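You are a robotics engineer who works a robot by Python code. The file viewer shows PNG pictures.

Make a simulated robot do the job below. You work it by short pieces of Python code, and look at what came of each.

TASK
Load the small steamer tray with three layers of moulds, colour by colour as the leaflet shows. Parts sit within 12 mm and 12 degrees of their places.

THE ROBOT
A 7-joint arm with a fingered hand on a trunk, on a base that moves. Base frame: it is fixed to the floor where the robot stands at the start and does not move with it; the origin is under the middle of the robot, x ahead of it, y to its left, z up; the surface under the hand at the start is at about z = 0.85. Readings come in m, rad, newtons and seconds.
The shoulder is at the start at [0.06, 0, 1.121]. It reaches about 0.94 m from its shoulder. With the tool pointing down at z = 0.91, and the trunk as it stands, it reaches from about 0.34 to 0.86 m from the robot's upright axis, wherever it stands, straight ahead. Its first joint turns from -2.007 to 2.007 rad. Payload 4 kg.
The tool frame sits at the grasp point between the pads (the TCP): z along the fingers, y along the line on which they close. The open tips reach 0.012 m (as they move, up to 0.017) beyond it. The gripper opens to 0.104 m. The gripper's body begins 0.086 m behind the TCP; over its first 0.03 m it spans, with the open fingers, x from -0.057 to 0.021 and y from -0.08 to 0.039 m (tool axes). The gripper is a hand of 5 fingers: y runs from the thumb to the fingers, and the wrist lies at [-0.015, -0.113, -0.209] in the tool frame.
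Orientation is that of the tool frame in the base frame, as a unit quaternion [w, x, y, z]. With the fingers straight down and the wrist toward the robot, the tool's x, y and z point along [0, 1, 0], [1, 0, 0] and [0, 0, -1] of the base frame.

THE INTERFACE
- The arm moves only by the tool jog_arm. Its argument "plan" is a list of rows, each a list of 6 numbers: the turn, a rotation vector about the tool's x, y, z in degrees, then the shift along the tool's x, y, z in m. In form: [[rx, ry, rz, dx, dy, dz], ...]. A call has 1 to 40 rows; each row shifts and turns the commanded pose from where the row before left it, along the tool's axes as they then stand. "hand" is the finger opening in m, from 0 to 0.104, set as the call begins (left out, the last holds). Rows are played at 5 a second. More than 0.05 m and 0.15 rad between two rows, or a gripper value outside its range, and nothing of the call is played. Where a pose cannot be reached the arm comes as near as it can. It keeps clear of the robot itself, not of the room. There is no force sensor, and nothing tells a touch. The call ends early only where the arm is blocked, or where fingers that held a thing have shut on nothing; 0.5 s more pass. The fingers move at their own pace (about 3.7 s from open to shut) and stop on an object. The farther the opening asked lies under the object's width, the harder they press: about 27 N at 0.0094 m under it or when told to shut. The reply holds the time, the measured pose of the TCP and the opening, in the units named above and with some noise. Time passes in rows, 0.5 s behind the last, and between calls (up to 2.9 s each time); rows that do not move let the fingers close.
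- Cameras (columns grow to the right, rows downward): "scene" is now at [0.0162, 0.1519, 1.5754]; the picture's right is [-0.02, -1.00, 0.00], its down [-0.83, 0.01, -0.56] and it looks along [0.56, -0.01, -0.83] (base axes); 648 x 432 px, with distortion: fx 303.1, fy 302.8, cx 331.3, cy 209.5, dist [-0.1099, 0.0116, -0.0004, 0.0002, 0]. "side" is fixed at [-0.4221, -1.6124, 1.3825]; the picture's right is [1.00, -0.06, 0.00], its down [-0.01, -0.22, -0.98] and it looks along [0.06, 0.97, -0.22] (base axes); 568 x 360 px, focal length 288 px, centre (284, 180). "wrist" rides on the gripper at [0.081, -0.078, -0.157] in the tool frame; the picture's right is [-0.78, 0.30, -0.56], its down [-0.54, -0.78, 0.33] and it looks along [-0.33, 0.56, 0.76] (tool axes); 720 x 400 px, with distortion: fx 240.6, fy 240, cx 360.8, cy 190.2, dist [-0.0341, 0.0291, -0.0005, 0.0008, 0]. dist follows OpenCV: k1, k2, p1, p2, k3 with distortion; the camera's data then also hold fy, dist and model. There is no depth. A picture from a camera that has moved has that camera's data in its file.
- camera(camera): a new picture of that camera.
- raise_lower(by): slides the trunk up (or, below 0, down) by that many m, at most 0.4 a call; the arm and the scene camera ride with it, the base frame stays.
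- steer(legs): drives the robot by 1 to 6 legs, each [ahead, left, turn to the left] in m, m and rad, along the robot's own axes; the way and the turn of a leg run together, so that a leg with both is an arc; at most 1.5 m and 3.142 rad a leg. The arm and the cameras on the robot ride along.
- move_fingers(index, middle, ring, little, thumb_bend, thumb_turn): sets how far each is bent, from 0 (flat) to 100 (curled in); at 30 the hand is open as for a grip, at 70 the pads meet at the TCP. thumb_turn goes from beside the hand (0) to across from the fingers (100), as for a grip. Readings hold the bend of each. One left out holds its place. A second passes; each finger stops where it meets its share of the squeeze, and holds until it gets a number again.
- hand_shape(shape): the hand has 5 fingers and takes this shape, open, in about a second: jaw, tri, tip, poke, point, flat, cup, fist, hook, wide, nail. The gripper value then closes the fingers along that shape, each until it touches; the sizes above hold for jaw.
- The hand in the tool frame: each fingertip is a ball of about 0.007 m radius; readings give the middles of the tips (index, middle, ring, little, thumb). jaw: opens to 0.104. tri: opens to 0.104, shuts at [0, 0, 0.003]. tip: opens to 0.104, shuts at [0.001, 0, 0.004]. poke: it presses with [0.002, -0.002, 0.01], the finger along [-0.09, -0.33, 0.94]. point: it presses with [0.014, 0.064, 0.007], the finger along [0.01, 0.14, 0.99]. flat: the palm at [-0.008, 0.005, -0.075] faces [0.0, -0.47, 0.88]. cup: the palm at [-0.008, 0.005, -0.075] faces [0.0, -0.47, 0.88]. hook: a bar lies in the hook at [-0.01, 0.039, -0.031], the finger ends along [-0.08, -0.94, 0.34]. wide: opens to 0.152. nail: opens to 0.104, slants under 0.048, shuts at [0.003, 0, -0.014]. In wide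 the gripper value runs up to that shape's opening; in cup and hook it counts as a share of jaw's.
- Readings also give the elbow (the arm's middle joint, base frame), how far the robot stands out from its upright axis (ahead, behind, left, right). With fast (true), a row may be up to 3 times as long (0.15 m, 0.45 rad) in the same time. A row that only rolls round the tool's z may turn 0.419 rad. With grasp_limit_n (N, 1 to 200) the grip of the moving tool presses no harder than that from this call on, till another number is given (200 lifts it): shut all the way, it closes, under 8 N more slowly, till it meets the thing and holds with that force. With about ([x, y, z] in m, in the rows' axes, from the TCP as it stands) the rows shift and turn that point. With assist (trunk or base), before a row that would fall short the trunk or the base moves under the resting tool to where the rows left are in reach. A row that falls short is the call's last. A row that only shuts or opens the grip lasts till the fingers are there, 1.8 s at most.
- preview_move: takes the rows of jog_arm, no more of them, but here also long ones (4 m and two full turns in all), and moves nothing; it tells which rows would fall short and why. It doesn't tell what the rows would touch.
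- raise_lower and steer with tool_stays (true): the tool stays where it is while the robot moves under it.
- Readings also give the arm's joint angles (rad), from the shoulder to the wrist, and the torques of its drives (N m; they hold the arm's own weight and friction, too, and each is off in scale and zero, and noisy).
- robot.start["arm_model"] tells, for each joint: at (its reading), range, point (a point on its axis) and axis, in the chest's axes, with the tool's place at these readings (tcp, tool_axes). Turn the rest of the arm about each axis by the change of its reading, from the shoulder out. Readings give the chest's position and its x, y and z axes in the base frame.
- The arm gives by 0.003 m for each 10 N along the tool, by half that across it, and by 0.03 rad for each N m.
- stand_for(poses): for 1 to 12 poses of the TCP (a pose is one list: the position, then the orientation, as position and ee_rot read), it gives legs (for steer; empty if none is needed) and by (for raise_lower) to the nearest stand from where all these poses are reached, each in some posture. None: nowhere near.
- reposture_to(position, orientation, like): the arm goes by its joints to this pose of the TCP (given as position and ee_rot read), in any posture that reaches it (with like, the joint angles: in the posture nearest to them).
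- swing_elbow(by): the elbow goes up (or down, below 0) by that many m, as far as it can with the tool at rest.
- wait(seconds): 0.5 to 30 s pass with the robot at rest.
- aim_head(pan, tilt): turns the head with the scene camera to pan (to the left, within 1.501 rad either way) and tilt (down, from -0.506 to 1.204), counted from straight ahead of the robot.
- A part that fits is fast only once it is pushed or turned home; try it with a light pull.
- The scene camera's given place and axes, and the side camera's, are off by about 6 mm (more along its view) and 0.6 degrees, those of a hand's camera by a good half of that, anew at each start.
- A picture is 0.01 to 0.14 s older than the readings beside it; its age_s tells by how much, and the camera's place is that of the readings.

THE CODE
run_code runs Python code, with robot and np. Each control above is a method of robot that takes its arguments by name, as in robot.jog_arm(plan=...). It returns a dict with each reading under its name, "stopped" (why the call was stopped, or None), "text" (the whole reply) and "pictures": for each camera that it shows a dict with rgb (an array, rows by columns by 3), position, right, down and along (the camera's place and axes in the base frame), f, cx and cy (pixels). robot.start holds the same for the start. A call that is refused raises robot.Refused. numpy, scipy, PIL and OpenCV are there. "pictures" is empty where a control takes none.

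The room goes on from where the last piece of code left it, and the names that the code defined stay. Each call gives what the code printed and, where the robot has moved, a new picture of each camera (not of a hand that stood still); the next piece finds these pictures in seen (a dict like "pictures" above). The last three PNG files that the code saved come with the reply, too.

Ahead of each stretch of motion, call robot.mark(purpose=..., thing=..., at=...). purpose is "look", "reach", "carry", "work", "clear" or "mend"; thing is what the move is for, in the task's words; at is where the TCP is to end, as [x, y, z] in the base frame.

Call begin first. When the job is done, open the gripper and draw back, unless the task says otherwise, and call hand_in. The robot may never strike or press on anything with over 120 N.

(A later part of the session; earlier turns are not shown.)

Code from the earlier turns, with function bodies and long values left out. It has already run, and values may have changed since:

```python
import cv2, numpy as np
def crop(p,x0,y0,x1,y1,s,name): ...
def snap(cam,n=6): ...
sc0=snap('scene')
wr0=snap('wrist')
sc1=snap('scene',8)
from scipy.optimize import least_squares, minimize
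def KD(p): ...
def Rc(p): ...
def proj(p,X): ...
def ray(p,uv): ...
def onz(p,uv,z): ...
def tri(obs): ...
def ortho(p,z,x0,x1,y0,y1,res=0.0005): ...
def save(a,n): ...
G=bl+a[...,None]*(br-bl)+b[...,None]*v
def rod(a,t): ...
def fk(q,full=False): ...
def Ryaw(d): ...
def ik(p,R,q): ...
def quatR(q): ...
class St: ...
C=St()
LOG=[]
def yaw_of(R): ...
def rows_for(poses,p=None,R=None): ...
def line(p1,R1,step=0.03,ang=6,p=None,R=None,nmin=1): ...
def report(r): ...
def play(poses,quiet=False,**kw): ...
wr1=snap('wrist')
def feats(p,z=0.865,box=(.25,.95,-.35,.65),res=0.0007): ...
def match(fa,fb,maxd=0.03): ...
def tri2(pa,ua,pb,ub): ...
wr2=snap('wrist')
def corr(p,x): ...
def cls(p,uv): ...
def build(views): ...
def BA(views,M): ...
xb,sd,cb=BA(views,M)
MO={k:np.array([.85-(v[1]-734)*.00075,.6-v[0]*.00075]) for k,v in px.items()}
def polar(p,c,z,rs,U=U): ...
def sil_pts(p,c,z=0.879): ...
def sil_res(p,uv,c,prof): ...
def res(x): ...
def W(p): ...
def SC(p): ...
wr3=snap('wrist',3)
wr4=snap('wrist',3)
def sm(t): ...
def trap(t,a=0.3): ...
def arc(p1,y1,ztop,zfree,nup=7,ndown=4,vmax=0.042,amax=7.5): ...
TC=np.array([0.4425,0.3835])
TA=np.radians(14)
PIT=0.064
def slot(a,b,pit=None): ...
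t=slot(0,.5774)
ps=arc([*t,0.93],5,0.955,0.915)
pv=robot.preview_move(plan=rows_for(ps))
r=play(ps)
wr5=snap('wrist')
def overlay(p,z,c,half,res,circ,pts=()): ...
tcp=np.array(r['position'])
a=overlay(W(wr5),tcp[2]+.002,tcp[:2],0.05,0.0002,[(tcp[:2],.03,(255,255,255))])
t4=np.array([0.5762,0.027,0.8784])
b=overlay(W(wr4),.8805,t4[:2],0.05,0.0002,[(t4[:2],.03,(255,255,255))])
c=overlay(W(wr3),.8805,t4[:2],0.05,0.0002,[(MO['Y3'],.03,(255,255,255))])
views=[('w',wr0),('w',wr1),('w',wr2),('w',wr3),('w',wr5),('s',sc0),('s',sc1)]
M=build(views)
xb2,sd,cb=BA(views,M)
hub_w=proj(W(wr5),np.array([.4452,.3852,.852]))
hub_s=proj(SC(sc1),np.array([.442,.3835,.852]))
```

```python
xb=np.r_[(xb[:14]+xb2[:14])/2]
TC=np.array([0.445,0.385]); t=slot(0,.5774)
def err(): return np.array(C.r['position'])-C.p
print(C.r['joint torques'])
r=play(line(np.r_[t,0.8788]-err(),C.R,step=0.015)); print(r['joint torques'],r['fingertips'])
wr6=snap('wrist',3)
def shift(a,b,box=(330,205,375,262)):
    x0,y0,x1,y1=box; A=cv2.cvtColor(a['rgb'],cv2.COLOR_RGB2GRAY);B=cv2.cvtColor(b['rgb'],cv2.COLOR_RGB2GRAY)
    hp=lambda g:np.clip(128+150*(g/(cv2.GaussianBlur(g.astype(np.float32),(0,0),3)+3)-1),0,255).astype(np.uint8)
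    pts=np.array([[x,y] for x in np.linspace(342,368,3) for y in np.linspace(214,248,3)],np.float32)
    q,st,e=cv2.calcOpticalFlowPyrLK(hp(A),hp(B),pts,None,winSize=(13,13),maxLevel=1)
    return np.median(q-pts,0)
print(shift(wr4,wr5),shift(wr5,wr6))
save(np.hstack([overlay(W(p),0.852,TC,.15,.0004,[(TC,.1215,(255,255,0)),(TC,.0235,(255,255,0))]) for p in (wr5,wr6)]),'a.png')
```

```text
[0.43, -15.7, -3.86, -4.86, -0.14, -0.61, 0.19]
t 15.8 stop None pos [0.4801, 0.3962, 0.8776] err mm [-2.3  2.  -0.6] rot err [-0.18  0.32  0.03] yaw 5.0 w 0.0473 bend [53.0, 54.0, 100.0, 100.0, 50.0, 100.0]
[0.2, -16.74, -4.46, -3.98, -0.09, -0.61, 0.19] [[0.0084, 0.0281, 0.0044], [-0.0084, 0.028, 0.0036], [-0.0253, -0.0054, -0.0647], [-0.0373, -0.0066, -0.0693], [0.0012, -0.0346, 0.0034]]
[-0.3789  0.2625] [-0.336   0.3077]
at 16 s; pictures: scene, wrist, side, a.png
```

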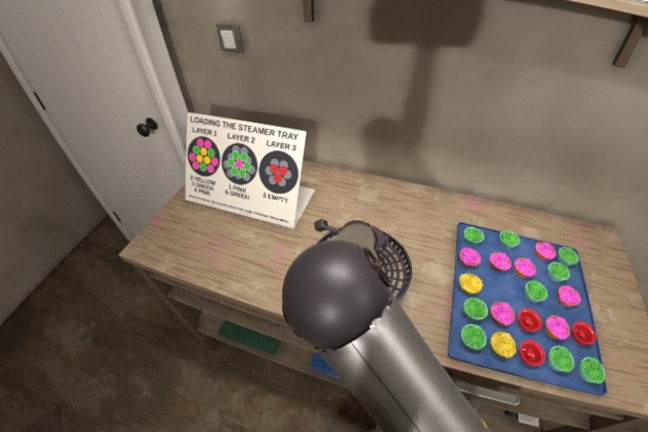

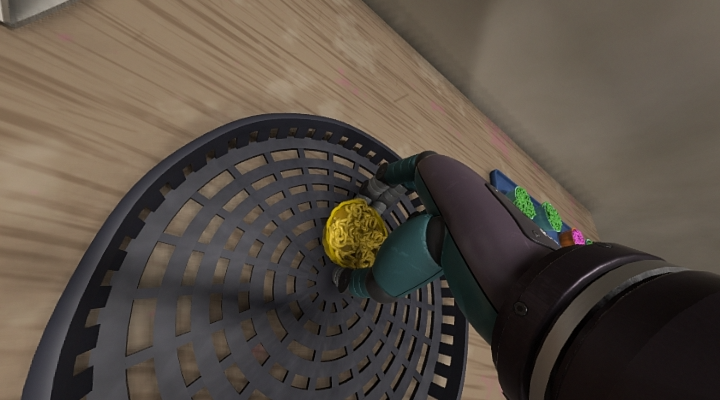

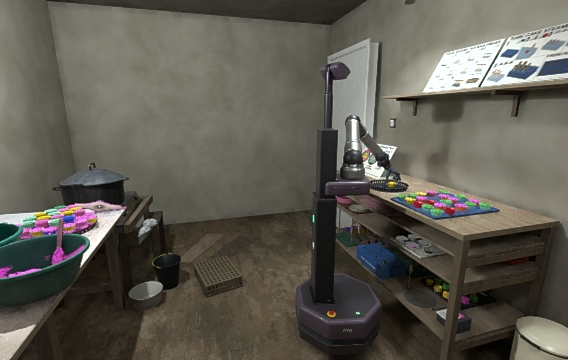

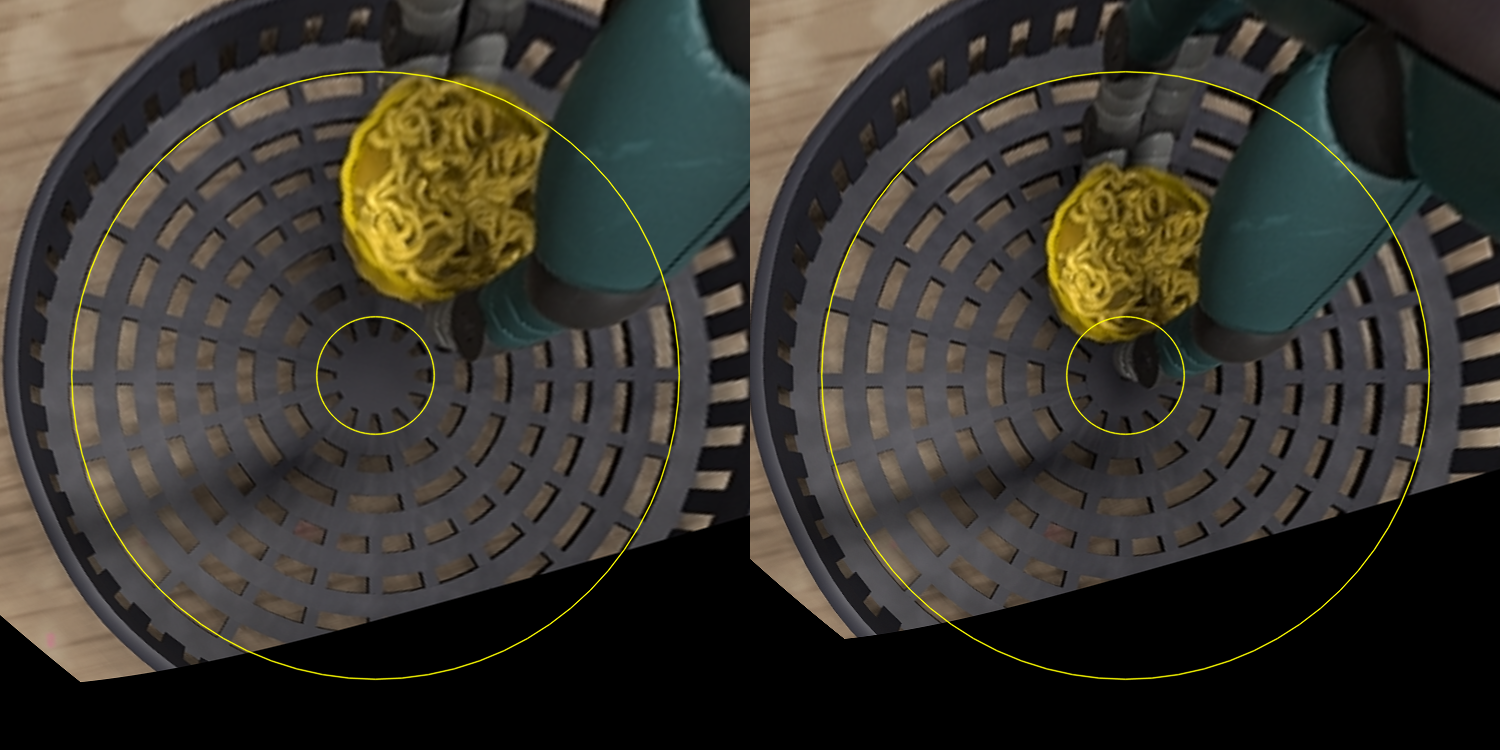

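```python
robot.mark(purpose='clear',thing='yellow mould',at=[*map(float,C.p[:2]),0.93])
r=play([(C.p,C.R)],hand=0.072); print(r['fingertips'])
wr7=snap('wrist',3); print(shift(wr6,wr7))
save(np.hstack([overlay(W(p),0.88,t,.06,.0002,[(t,.03,(255,255,255))]) for p in (wr6,wr7)]),'a.png')
print(proj(W(wr7),np.array([C.p,C.p-[0,0,.001]])))
```

```text
t 17.2 stop None pos [0.48, 0.3962, 0.8776] err mm [-2.4  2.  -0.6] rot err [-0.18  0.32  0.03] yaw 5.0 w 0.074 bend [42.0, 42.0, 96.0, 97.0, 42.0, 99.0]
[[0.0086, 0.0435, 0.0046], [-0.0083, 0.0429, 0.0039], [-0.0249, -0.0053, -0.0571], [-0.0368, -0.008, -0.0638], [-0.0001, -0.0447, 0.0028]]
[-0.4904 -0.0797]
[[359.8011 231.6769]
 [359.1291 231.9081]]
at 17 s; pictures: scene, wrist, side, a.png
```

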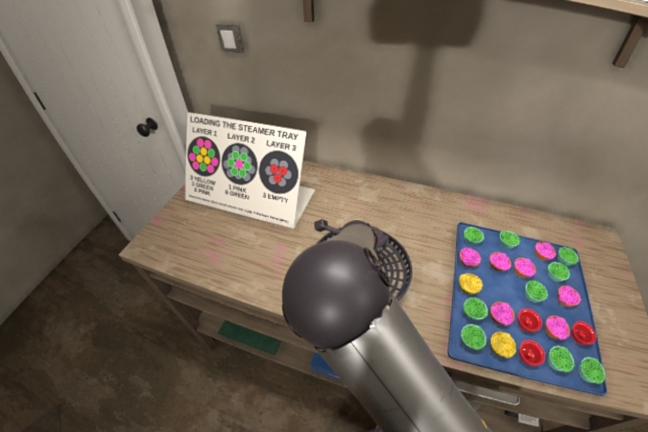

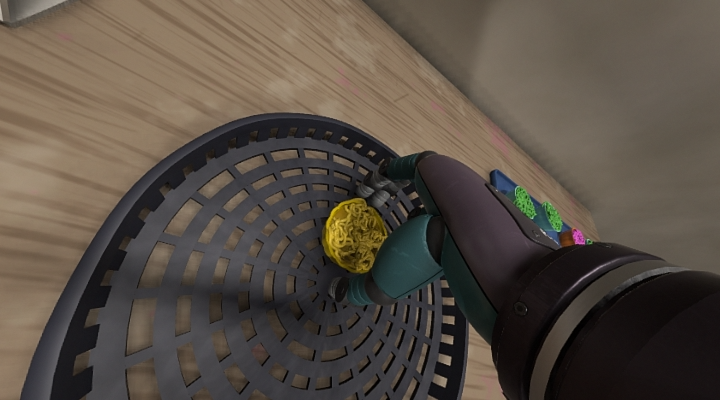

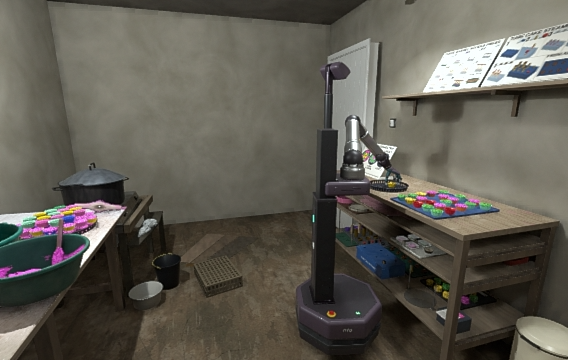

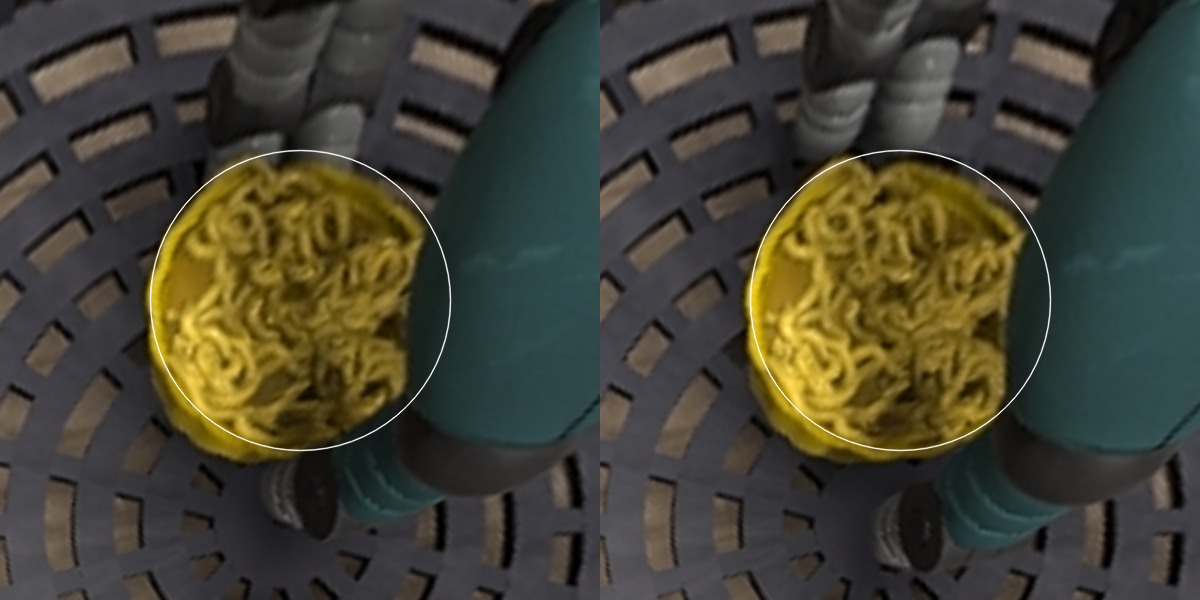

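```python
uv=proj(sc0,G).astype(np.float32); L=cv2.remap(sc0['rgb'],uv[...,0],uv[...,1],cv2.INTER_CUBIC).astype(float)
g=L.mean(2)
def edgefit(g,c,r0,r1,angs):
    P_=[]
    for a in np.radians(angs):
        rs=np.arange(r0,r1,.25); xs=(c[0]+rs*np.cos(a)).astype(np.float32); ys=(c[1]-rs*np.sin(a)).astype(np.float32)
        v=cv2.remap(cv2.GaussianBlur(g.astype(np.float32),(0,0),2),xs[None],ys[None],cv2.INTER_LINEAR)[0]; k=np.argmax(abs(v[8:]-v[:-8]))+4; P_.append((xs[k],ys[k]))
    P_=np.array(P_); return least_squares(lambda x:np.linalg.norm(P_-x[:2],axis=1)-x[2],[*c,(r0+r1)/2],loss='soft_l1').x
print(edgefit(g,(1070,437),180,216,np.arange(-150,150,6)))
for c,a in(((975,437),180),((1164,437),0),((1022,355),120),((1117,520),-60),((1117,355),60),((1022,520),240)): print(edgefit(g,c,30,56,np.arange(a-80,a+80,6)))
RM=0.030
def foot(c,yaw,w,ox=0):
    h=w/2+0.007; F=np.array([[.0085,h,.0075],[.0085,h+.003,.008],[-.009,h,.0075],[-.009,h+.003,.008],[0,-h,.008],[0,-h-.002,.009]])
    F[:,0]-=ox; return c+F[:,:2]@Ryaw(yaw)[:2,:2].T,F[:,2]
def clear(c,yaw,w,others,ox=0,wall=False):
    P_,r_=foot(c,yaw,w,ox); m=0.05
    if len(others): m=(np.linalg.norm(P_[:,None]-np.array(others)[None],axis=2)-r_[:,None]-RM).min()
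    if wall: m=min(m,(0.134-np.linalg.norm(P_-TC,axis=1)-r_).min())
    return m
left={k:v for k,v in MO.items() if k!='Y3'}
def table(k,left):
    ys=np.arange(-80,100,10); return ' '.join('%3d'%(1e3*clear(left[k],y,0.074,[v for n,v in left.items() if n!=k])) for y in ys)
print('  ',' '.join('%3d'%y for y in np.arange(-80,100,10)))
l=dict(left)
for k in ['Y2','Y1','G6','G5','G4','P4','P7','P2','P3','P5','P6','P1','G7','G1','G2','G3','G8','G9','R2','R3','R1']:
    print(k,table(k,l),'az',round(np.degrees(np.arctan2(l[k][1],l[k][0]))),round(np.linalg.norm(l[k]),2)); l.pop(k)
```

```text
[1069.0051  436.3358  203.9275]
[976.8226 438.0188  44.3983]
[1161.6303  435.8836   43.6891]
[1021.7383  357.3017   43.7196]
[1115.9536  516.3044   43.1492]
[1115.2174  356.7798   42.7588]
[1022.851   517.3195   42.5411]
   -80 -70 -60 -50 -40 -30 -20 -10   0  10  20  30  40  50  60  70  80  90
Y2  25  31  39  34  25  18  10   4  -3  -8 -11 -11  -7  -1   5  13  21  26 az 11 0.55
Y1 -16 -16 -15 -10  -3   5   4   0  -2  -1  -2  -2   1   7   0  -7 -13 -17 az -1 0.42
G6 -17 -14 -17 -15  -9  -1   5  -1  -6  -9  -8  -4   1   8  13   5  -2  -9 az 9 0.48
G5   7   8   7   8  12  18  13   5  -1  -7  -9  -8  -9  -8  -4   2   9  13 az -6 0.61
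G4  19  15   8   0  -4  -7  -6  -7  -7  -5  -9 -10  -9 -10  -8  -2   4  12 az -9 0.72
P4   1   2   1   1   5  11   6   3   2   3   2   4   9  16  23  21  14   7 az 11 0.64
P7 -15 -16 -15 -11  -4   3  11  19  27  34  35  29  24  16   8   0  -6 -12 az 1 0.5
P2 -15 -15 -15 -11  -4   3  11  17  17  17  19  24  22  17   9   1  -6 -12 az 4 0.66
P3  42  35  29  25  23  23  23  23  24  20  17  18  17  18  20  25  32  39 az -2 0.67
P5  54  58  50  43  36  31  28  27  27  23  20  19  21  26  31  38  46  54 az -13 0.66
P6 -14 -14 -14 -10  -4   3  11   4   0  -3  -2   0   6   9   1  -5 -11 -14 az -14 0.54
P1 -13 -15 -14  -9  -2   4  13  21  28  36  40  32  24  17   9   1  -5 -11 az -5 0.77
G7  52  52  52  55  59  65  72  80  87  94 100  92  84  76  69  62  57  54 az 8 0.41
G1  26  26  26  26  28  33  39  47  55  63  71  77  69  61  53  46  39  33 az 11 0.73
G2  92  91  92  95 100 106 113 121 130 138 135 127 119 112 105  99  95  93 az 3 0.76
G3 200 205 197 189 182 175 169 165 162 160 161 163 166 171 177 184 192 200 az -10 0.8
G8 -12 -12  -9  -3   3  11  19  22  25  30  29  25  21  13   4  -2  -9 -13 az -18 0.47
G9  59  55  47  39  31  23  16  10   7   7   7   7   9  14  20  28  36  44 az -26 0.51
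R2  48  52  44  37  28  21  13   7   2   0   0   4   9  16  24  32  40  48 az -7 0.52
R3  85  81  79  80  79  79  81  85  91  97 105 113 121 128 120 112 104  97 az -10 0.44
R1  50  50  50  50  50  50  50  50  50  50  50  50  50  50  50  50  50  50 az -20 0.58
at 17 s; pictures: none, as the robot has not moved
```

```python
PIT=0.0635; RM=0.0295; h3=3**.5/2; k3=1/3**.5
# colour, layer, a, b, da, db (mm), tight
SL=[('Y',1,0,k3,0,0,0),('Y',1,-.5,-k3/2,0,0,0),('Y',1,.5,-k3/2,0,0,0),
('G',1,0,-2*k3,0,0,0),('G',1,1,k3,0,0,0),('G',1,-1,k3,0,0,0),
('P',1,-.5,2.5*k3,-2.6,1.5,0),('P',1,.5,2.5*k3,1.5,3.5,1),('P',1,-1,-2*k3,0,-3,0),('P',1,-1.5,-k3/2,-3.8,-.5,1),('P',1,1,-2*k3,0,-3,0),('P',1,1.5,-k3/2,3.8,-.5,1),
('P',2,0,0,0,0,0),('G',2,-1,0,-1,0,0),('G',2,-.5,h3,-1,1,0),('G',2,-.5,-h3,-1,-1,0),('G',2,.5,h3,-1,2.5,0),('G',2,.5,-h3,-1,-2.5,0),('G',2,1,0,3,0,1),
('R',3,0,-k3,0,0,0),('R',3,.5,k3/2,0,0,0),('R',3,-.5,k3/2,0,0,0)]
NOM=[slot(s[2],s[3]) for s in SL]; TG=[slot(s[2]+s[4]/63.5,s[3]+s[5]/63.5) for s in SL]
ys=np.arange(-50,125,7)
print('      ',' '.join('%3d'%y for y in ys))
for i,s in enumerate(SL):
    oth=[TG[j] for j in range(i) if SL[j][1]==s[1]]
    w=0.062 if s[6] else 0.070
    print('%2d'%i,s[0],s[6],' '.join('%3d'%round(1e3*max(clear(TG[i],y,w,oth,ox,s[1]==1) for ox in ((-.003,0,.003) if s[6] else (0,)))) for y in ys))
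```

```text
-50 -43 -36 -29 -22 -15  -8  -1   6  13  20  27  34  41  48  55  62  69  76  83  90  97 104 111 118
 0 Y 0  50  50  48  47  46  45  44  44  44  44  44  43  44  44  45  46  48  49  50  50  50  50  50  50  50
 1 Y 0  -9 -14 -18 -20 -19 -17 -20 -20 -17 -13  -8  -3   2   8  13  18  23  28  33  33  28  23  18  13   7
 2 Y 0  -8  -3   3   8  13  10   4  -1  -6 -12 -16 -19 -20 -18 -19 -20 -19 -16 -13 -17 -20 -19 -17 -19 -20
 3 G 0  -9 -14 -18 -20 -19 -17 -20 -20 -17 -13 -16 -19 -20 -18 -19 -20 -19 -16 -11  -6  -1   5  10  13   7
 4 G 0  -8  -7 -12 -16 -18 -19 -18 -15 -10  -6   0   5  10  13   8   2  -3  -9 -13 -17 -20 -19 -17 -19 -20
 5 G 0 -15 -11  -5   0   6  11  12   6   1  -4  -9 -14 -17 -19 -19 -17 -13  -8  -6 -11 -15 -18 -19 -18 -15
 6 P 0   0  -5 -10 -14 -17 -19 -18 -16 -18 -19 -19 -19 -19 -19 -19 -19 -18 -17 -15 -13 -10  -7  -3   1   2
 7 P 1 -10 -12 -14 -15 -16 -16 -16 -16 -16 -16 -15 -14 -12 -12 -11  -9  -6  -3  -4  -8 -10 -11 -10 -11 -11
 8 P 0 -17 -17 -18 -18 -18 -18 -17 -17 -15 -12  -9  -6  -2   2   6  10   6   1  -4  -9 -14 -17 -19 -19 -16
 9 P 1 -14 -13 -11 -13 -12 -12 -13 -12  -9  -5  -1  -4  -7 -10 -10  -8  -7 -10 -12 -14 -15 -16 -16 -16 -16
10 P 0  -6  -1   5  10   7   3  -1  -5  -8 -11 -14 -17 -17 -18 -18 -18 -18 -17 -16 -18 -20 -19 -18 -20 -19
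11 P 1 -13 -11  -8  -8 -10 -10  -8  -5  -1  -4  -8 -11 -13 -12 -12 -13 -12 -12 -14 -15 -16 -16 -15 -14 -13
12 P 0  50  50  50  50  50  50  50  50  50  50  50  50  50  50  50  50  50  50  50  50  50  50  50  50  50
13 G 0 -14 -10  -5   1   6  12  17  22  27  32  36  31  26  21  16  10   5   0  -6 -10 -14 -17 -18 -17 -14
14 G 0  -1  -6 -11 -15 -17 -18 -17 -14 -10  -5  -8 -12 -16 -17 -17 -15 -12  -8  -3   3   8  13  12   6   1
15 G 0  -9 -13 -17 -18 -18 -16 -18 -18 -16 -12 -15 -18 -19 -17 -18 -19 -18 -15 -10  -5   0   6  11  13   8
16 G 0  -9  -4  -9 -13 -16 -17 -17 -14 -10  -6  -1   5  10  14   9   3  -2  -8 -13 -17 -19 -20 -18 -19 -20
17 G 0  -7  -2   4   9  14  10   4  -1  -7 -11 -15 -18 -18 -16 -18 -18 -17 -13 -14 -18 -20 -19 -18 -20 -19
18 G 1  -1  -2  -4  -8 -10 -10  -8  -5  -1  -2  -6  -9 -11 -10 -10 -11 -10  -8  -9 -10 -12 -12 -11 -12 -12
19 R 0  50  50  50  50  50  50  50  50  50  50  50  50  50  50  50  50  50  50  50  50  50  50  50  50  50
20 R 0  -2  -7 -12 -16 -18 -19 -18 -15 -10  -6   0   5  10  16  21  26  31  36  31  26  21  16  11   5   0
21 R 0 -15 -11  -5   0   6  11  12   6   1  -4  -9 -14 -17 -19 -19 -17 -13  -8  -6 -11 -15 -18 -19 -18 -15
at 17 s; pictures: none, as the robot has not moved
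```

```python
U2=np.c_[np.cos(np.radians(np.arange(0,360,2))),np.sin(np.radians(np.arange(0,360,2)))]
def tray_pts(p,z=0.876,R=0.141):
    rs=np.arange(R-0.012,R+0.012,0.0002); im,uv=polar(p,TC,z,rs,U2); d=im[...,0]-im[...,2]; out=[]
    H_,W_=p['rgb'].shape[:2]
    for i in range(len(U2)):
        if uv[i].min()<1 or uv[i,:,0].max()>W_-2 or uv[i,:,1].max()>H_-2: continue
        if not(d[i,-10:].min()>14 and d[i,-10:].max()<80): continue
        j=np.nonzero(d[i]<0)[0]
        if len(j)==0 or j[-1]<8 or j[-1]>len(rs)-16: continue
        j=j[-1]; v=im[i,j-5:j+15,0]; k=np.argmax(v>(v[0]+v[-1])/2); out.append(uv[i,j-5+k])
    return np.array(out)
for p,c in((wr5,TC),(wr6,TC+[-.001,.0025])):
    u=tray_pts(W(p)); s=least_squares(lambda x:np.linalg.norm(onz(W(p),u,x[0])[:,:2]-c,axis=1)-x[1],[.876,.141],loss='cauchy',f_scale=.0005,x_scale=.001); print(len(u),s.x,np.median(abs(s.fun)))
PROF=[(0.0298,0.8805),(0.0235,0.8598)]
def fit_mould(p,c,dz=0):
    u=sil_pts(p,c,0.879+dz)
    if len(u)<25: return None,len(u)
    d=ray(p,u); s=least_squares(lambda x:sil_res(p,d,x,[(a,b+dz) for a,b in PROF]),c,loss='cauchy',f_scale=0.0005,x_scale=.001)
    return s.x,int((abs(s.fun)<0.001).sum())
print(fit_mould(W(wr4),MO['Y3']),t4)
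def check(ps):
    pv=robot.preview_move(plan=rows_for(ps))
    if 'every row is in reach' not in pv['text']: print(pv['text']); raise RuntimeError('preview')
OFF=np.array([0.0013,-0.0006,0])
ZP=0.878
def reach(k,yaw,w=0.073,ox=0,ztop=0.945,zfree=0.912,zp=None,sethand=False):
    c=MO[k]-ox*Ryaw(yaw)[:2,0]; p1=np.r_[c,zp or ZP]+OFF
    print(k,'clearance',round(1e3*clear(MO[k],yaw,w,[v for n,v in left.items() if n!=k],ox),1))
    ps=arc([p1[0],p1[1],0.922],yaw,ztop,zfree,nup=6,ndown=4)
    ps+=[(np.r_[p1[:2],p1[2]+d],Ryaw(yaw)) for d in(0.032,0.020,0.010,0.003,0)]
    check(ps)
    robot.mark(purpose='reach',thing=NAME[k[0]],at=[float(x) for x in p1])
    if sethand:
        n=next(i for i,q in enumerate(ps) if q[0][2]>=zfree-1e-6)+1
        play(ps[:n],quiet=True); C.after=snap('wrist',3); ps=ps[n:]
        r=play(ps,hand=w)
    else: r=play(ps)
    C.k=k; C.pre=snap('wrist',3); m,n=fit_mould(W(C.pre),MO[k])
    if m is not None: print('mould in tool frame mm',np.round(C.R[:2,:2].T@(m-r['position'][:2])*1e3,1),n)
    print('joints',r['joint angles'],'elbow',r['elbow'])
    return None if m is None else C.R[:2,:2].T@(m-r['position'][:2])
NAME={'Y':'yellow mould','G':'green mould','P':'pink mould','R':'empty mould'}
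PLACED={0:slot(0,k3)}
reach('Y2',-25)
tcp=np.array(C.r['position']); save(overlay(W(C.pre),.8805,tcp[:2],0.08,0.00025,[(tcp[:2],.0295,(255,255,255))]),'a.png')
```

```text
99 [0.8775 0.1423] 0.00048596549118878896
73 [0.882  0.1384] 0.0003715324788533536
(array([0.576 , 0.0256]), 47) [0.5762 0.027  0.8784]
Y2 clearance 15.0
t 21.9 stop None pos [0.5413, 0.1028, 0.879] err mm [-1.7  1.7  1. ] rot err [ 0.04  0.16 -0.07] yaw -25.1 w 0.074 bend [42.0, 42.0, 95.0, 96.0, 42.0, 99.0]
mould in tool frame mm [ 0.  -0.8] 42
joints [-0.925, 0.84, -0.721, 1.937, 0.091, 0.091, 0.852] elbow [0.2177, 0.2055, 1.3545]
at 22 s; pictures: scene, wrist, side, a.png
```

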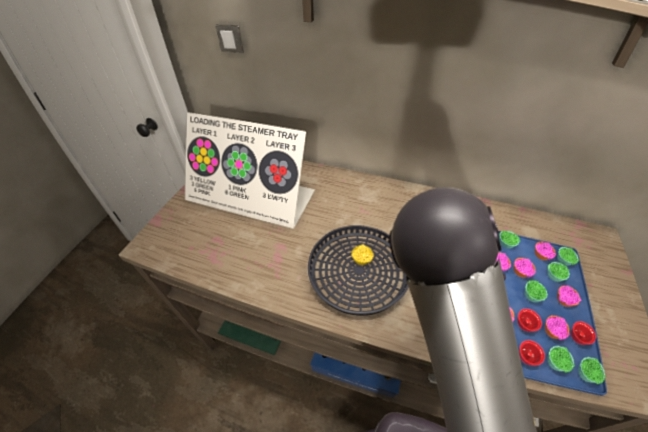

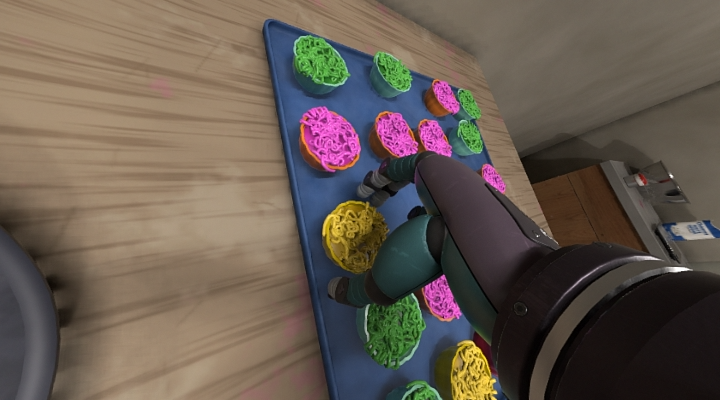

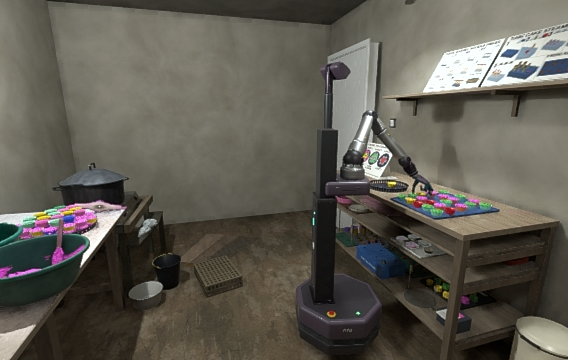

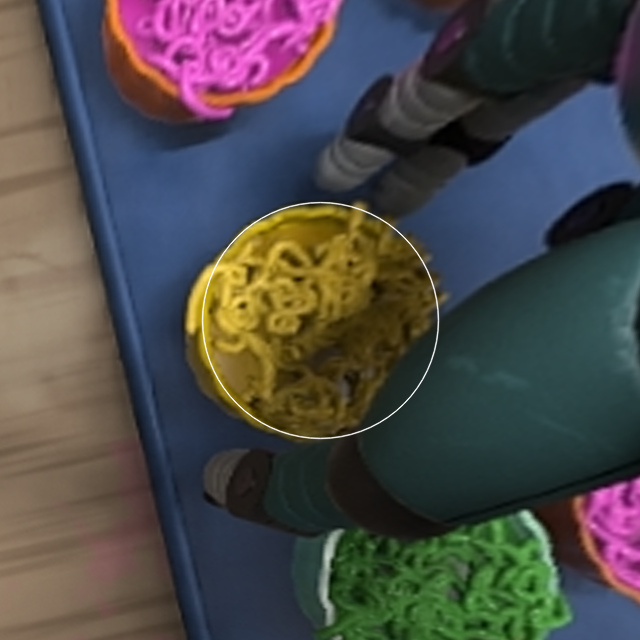

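```python
def fit_tray(p):
    u=tray_pts(p)
    if len(u)<30: return TC.copy(),len(u),0
    X=onz(p,u,0.8775)[:,:2]
    s=least_squares(lambda x:np.r_[np.linalg.norm(X-x[:2],axis=1)-x[2],[(x[2]-0.1423)*.5]*4],np.r_[TC,.1423],loss='cauchy',f_scale=.0007,x_scale=.001)
    return s.x[:2],len(u),s.x[2]
ZL={1:0.8775}; RIM={1:0.8795}
def grip():
    r=play([(C.p,C.R)],hand=0.0,grasp_limit_n=5,quiet=True)
    C.g=snap('wrist',3); m,n=fit_mould(W(C.g),np.array(r['position'][:2]))
    C.inh=C.R[:2,:2].T@(m-r['position'][:2]) if m is not None else np.zeros(2)
    ft=np.array(r['fingertips'])[[0,1,4]]*1e3
    print('grip w',r['gripper_width'],'tips',ft.round(1).tolist(),'in hand',np.round(C.inh*1e3,1),n,'moved px',shift(C.pre,C.g))
    assert 0.042<r['gripper_width']<0.060
    left.pop(C.k,None)
def carry(i,yaw,hov=0.045,ztop=None):
    L_=SL[i][1]; C.i=i
    p1=np.r_[TG[i]-Ryaw(yaw)[:2,:2]@C.inh,ZL[L_]+hov]+OFF
    ps=arc(p1,yaw,ztop or p1[2]+0.02,0.912,nup=7 if L_==1 else 9); check(ps)
    robot.mark(purpose='carry',thing=NAME[C.k[0]],at=[float(p1[0]),float(p1[1]),ZL[L_]])
    r=play(ps); print('joints',r['joint angles'],'elbow',r['elbow'])
    C.h=snap('wrist',3); print('slip px',shift(C.g,C.h))
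    tc,n,R_=fit_tray(W(C.h)); C.dt=tc-TC; print('tray seen off mm',np.round(C.dt*1e3,1),n,round(R_,4))
def view(p,i,dt=None,half=0.11,res=0.0003):
    L_=SL[i][1]; dt=fit_tray(W(p))[0]-TC if dt is None else dt
    cs=[(TG[j]+dt,RM,(255,255,255) if j<i else (0,255,255)) for j in range(i+1) if SL[j][1]==L_]
    return overlay(W(p),RIM[L_],TG[i],half,res,cs+([(TC+dt,.1415,(255,0,0))] if L_==1 else []))
grip(); carry(1,55)
save(np.hstack([view(C.h,1,half=.15,res=.0004),overlay(W(C.h),0.852,TC,.15,.0004,[(TC,.1215,(255,255,0)),(TC,.0235,(255,255,0))])]),'a.png')
```

```text
grip w 0.0478 tips [[8.9, 30.1, 3.2], [-9.3, 28.9, 4.1], [-0.4, -34.1, 3.2]] in hand [0.1 0.8] 30 moved px [ 1.2919 -1.5459]
t 28.6 stop None pos [0.4193, 0.4108, 0.9218] err mm [-1.2  0.7 -0.7] rot err [-0.15  0.29 -0.02] yaw 55.0 w 0.0478 bend [52.0, 53.0, 100.0, 100.0, 51.0, 100.0]
joints [-0.595, 0.656, 0.25, 1.806, -0.358, 0.065, 0.136] elbow [0.2379, 0.1213, 1.4003]
slip px [-0.4368  0.1913]
tray seen off mm [0.9 3.1] 91 0.1426
at 29 s; pictures: scene, wrist, side, a.png
```

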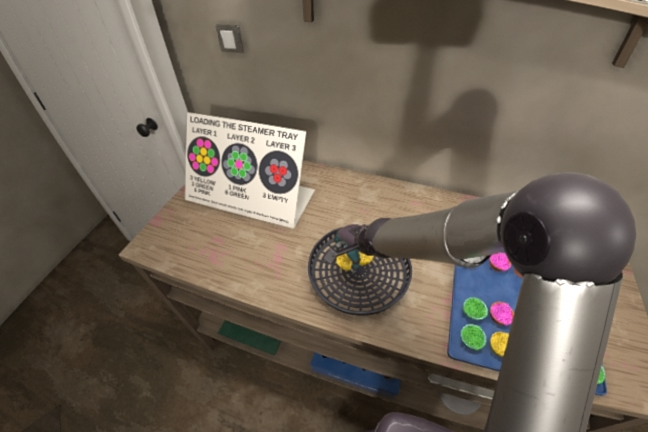

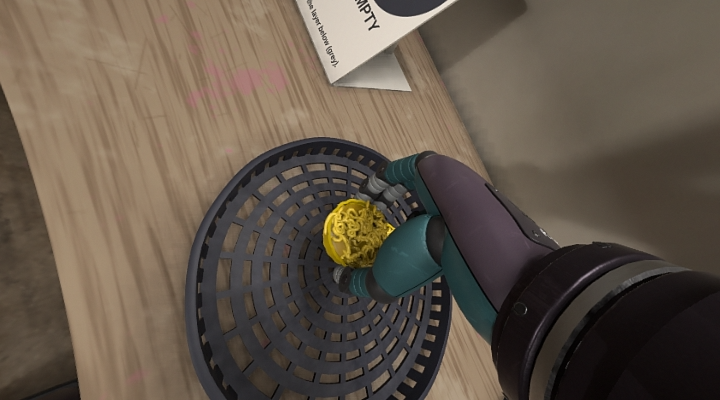

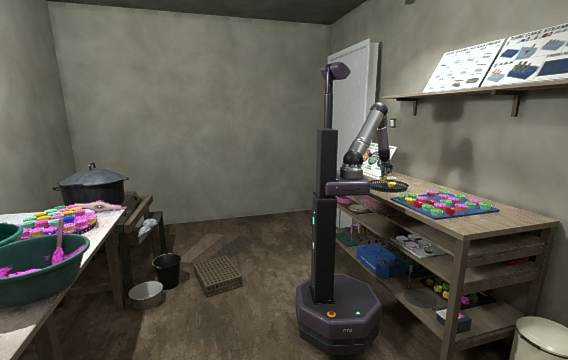

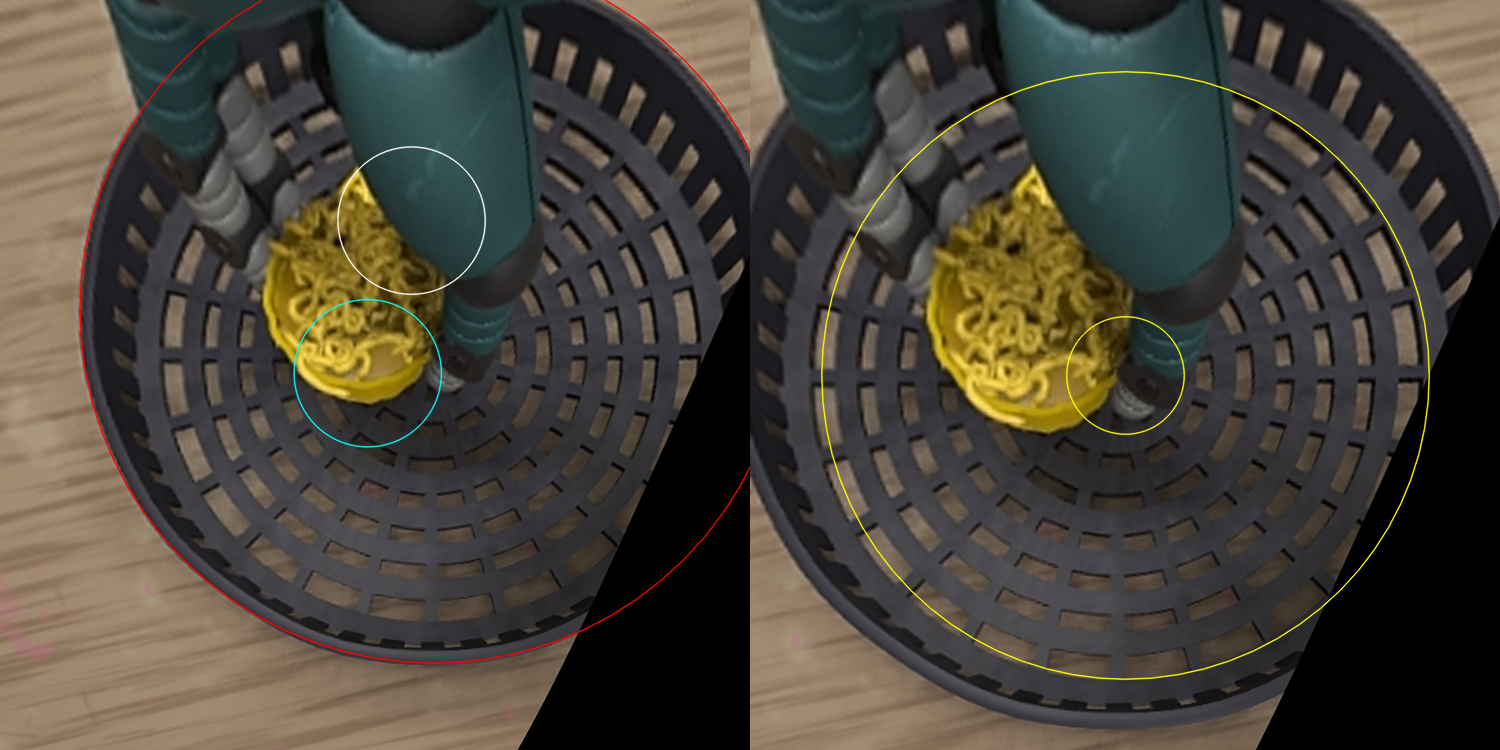

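```python
HOV=[wr5,wr6]
def lower(extra=(0,0),z=None):
    i=C.i; L_=SL[i][1]; HOV.append(C.h)
    d=TG[i]+C.dt+np.array(extra)-(np.array(C.r['position'][:2])+C.R[:2,:2]@C.inh); assert np.linalg.norm(d)<0.009,d
    p0=C.p.copy(); z1=z or ZL[L_]; n=6
    ps=[(np.r_[p0[:2]+d*sm(k/2),p0[2]+(z1-p0[2])*s],C.R) for k,s in zip(range(1,n+1),(.12,.36,.64,.85,.96,1))]
    r=play(ps); C.d=snap('wrist',3); tc,n,R_=fit_tray(W(C.d))
    m=np.array(r['position'][:2])+C.R[:2,:2]@C.inh-(tc-TC)
    print('corr',np.round(d*1e3,1),'shift px',shift(C.h,C.d),'tray',np.round((tc-TC)*1e3,1),n,round(R_,4),'vs target mm',np.round((m-TG[i])*1e3,1),'tq',r['joint torques'][1],LOG[-2]['joint torques'][1])
    PLACED[i]=m
def release(w=0.071):
    robot.mark(purpose='clear',thing=NAME[C.k[0]],at=[float(C.p[0]),float(C.p[1]),float(C.p[2]+0.05)])
    r=play([(C.p,C.R)],hand=w,quiet=True); C.o=snap('wrist',3)
    print('released w',r['gripper_width'],(np.array(r['fingertips'])[[0,1,4]]*1e3).round(1).tolist(),'settle px',shift(C.d,C.o))
def pickview():
    tcp=np.array(C.r['position']); return overlay(W(C.pre),.8805,tcp[:2],0.11,0.0003,[(tcp[:2],.0295,(255,255,255))])
def sceneview(n,L_=None):
    C.s=snap('scene',5); p=SC(C.s); L_=L_ or SL[n-1][1]; tc,m,R_=fit_tray(p); dt=tc-TC; print('scene tray',np.round(dt*1e3,1),m,round(R_,4))
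    return overlay(p,RIM[L_],tc,.165,.0005,[(TG[j]+dt,RM,(255,255,255)) for j in range(n) if SL[j][1]==L_])
lower(); release(); a=view(C.o,1)
reach('Y1',-25,w=0.071)
save(np.hstack([a,pickview()]),'a.png'); save(sceneview(2),'b.png')
```

```text
t 30.3 stop None pos [0.418, 0.4135, 0.8778] err mm [-3.3  0.5  0.3] rot err [-0.07  0.14 -0.02] yaw 55.0 w 0.0478 bend [52.0, 53.0, 100.0, 100.0, 51.0, 100.0]
corr [0.8 3. ] shift px [-0.0042 -0.0153] tray [-0.3  2.4] 77 0.1424 vs target mm [-0.9  0.5] tq -16.0 -15.26
released w 0.0706 [[9.0, 42.2, 4.4], [-9.4, 42.9, 3.9], [0.5, -44.2, 3.0]] settle px [-1.4189  0.3862]
Y1 clearance 9.2
t 37.3 stop None pos [0.4164, -0.01, 0.8788] err mm [-1.7  1.2  0.8] rot err [0.13 0.22 0.25] yaw -24.7 w 0.0706 bend [43.0, 42.0, 95.0, 96.0, 43.0, 99.0]
mould in tool frame mm [0.6 0.6] 47
joints [-0.733, 0.628, -0.691, 2.41, 0.01, -0.307, 0.67] elbow [0.2113, 0.1368, 1.4044]
scene tray [-1.9 -1.8] 45 0.1368
at 37 s; pictures: scene, wrist, side, a.png, b.png
```

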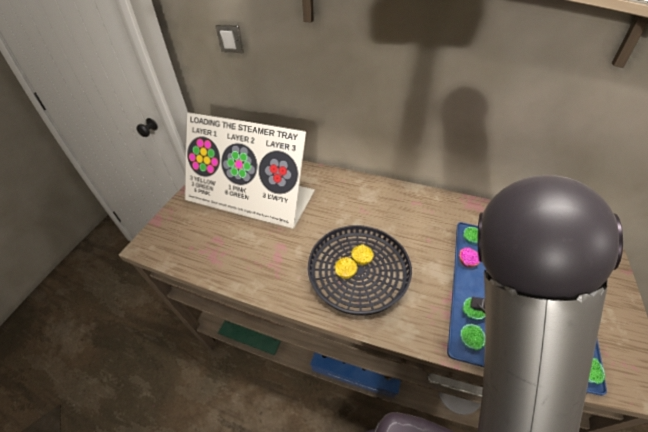

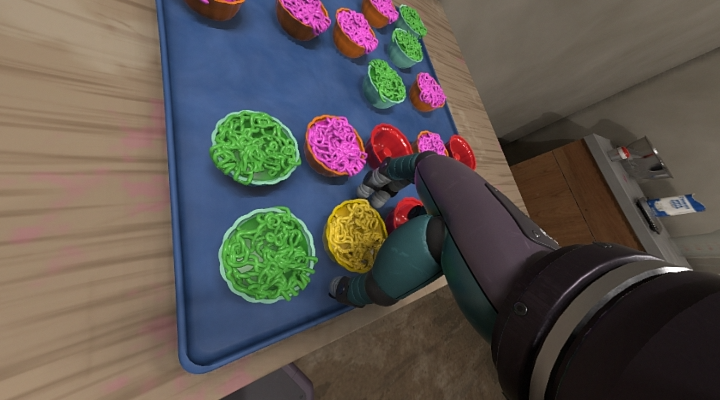

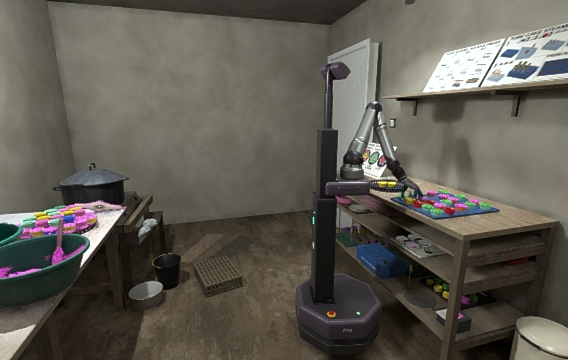

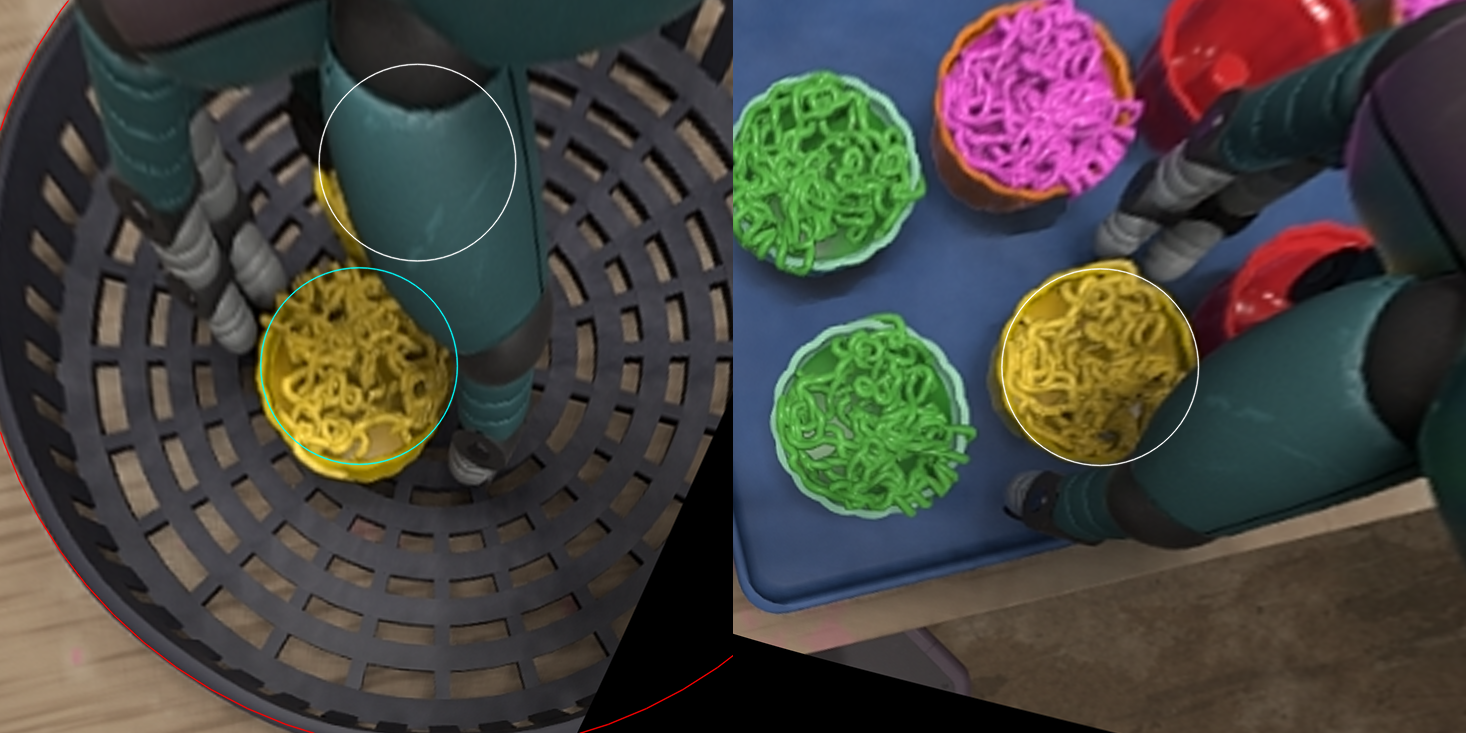

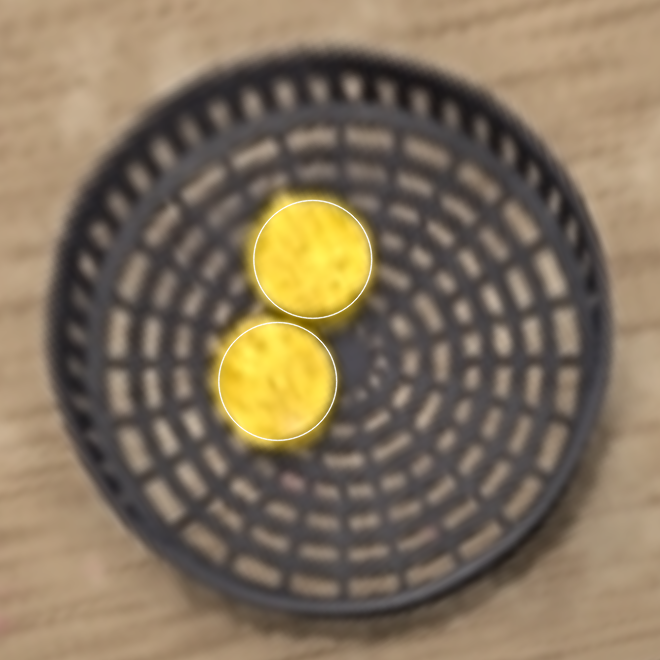

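```python
ZL[1]=0.8763
grip(); carry(2,-15); lower(); release(); a=view(C.o,2)
reach('G6',58,w=0.071)
save(np.hstack([a,pickview()]),'a.png'); save(sceneview(3),'b.png')
```

```text
grip w 0.0476 tips [[9.8, 29.4, 3.4], [-8.8, 28.2, 3.9], [0.0, -34.9, 3.3]] in hand [0.7 0.7] 34 moved px [0.2135 0.0082]
t 43.3 stop None pos [0.4324, 0.3488, 0.9201] err mm [-3.   0.1 -1.2] rot err [-0.07  0.09 -0.11] yaw -15.1 w 0.0477 bend [53.0, 54.0, 100.0, 100.0, 50.0, 100.0]
joints [-1.663, 0.97, -1.014, 1.763, 0.34, 0.515, 1.0] elbow [0.0361, 0.2861, 1.3193]
slip px [-0.149   0.3341]
tray seen off mm [-0.4  2.2] 114 0.1417
t 44.9 stop None pos [0.4356, 0.3521, 0.8768] err mm [-1.1  0.8  0.5] rot err [-0.07  0.09  0.05] yaw -15.0 w 0.0471 bend [53.0, 54.0, 100.0, 100.0, 50.0, 100.0]
corr [1.3 2.6] shift px [ 0.0949 -0.1433] tray [-1.6  1.9] 88 0.1423 vs target mm [3.1 0.9] tq -14.72 -14.29
released w 0.0706 [[9.3, 42.4, 4.5], [-9.7, 43.1, 4.4], [0.0, -43.0, 3.1]] settle px [ 0.1853 -0.0482]
G6 clearance 15.1
t 52.7 stop None pos [0.4743, 0.0711, 0.8788] err mm [-1.9 -0.7  0.8] rot err [0.   0.   0.06] yaw 58.1 w 0.0707 bend [43.0, 42.0, 95.0, 96.0, 42.0, 99.0]
mould in tool frame mm [1.7 6.4] 28
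joints [0.897, 0.99, 1.012, 2.033, -0.724, 0.264, -0.595] elbow [0.2435, -0.229, 1.3156]
scene tray [-1.5 -2. ] 48 0.1371
at 53 s; pictures: scene, wrist, side, a.png, b.png
```

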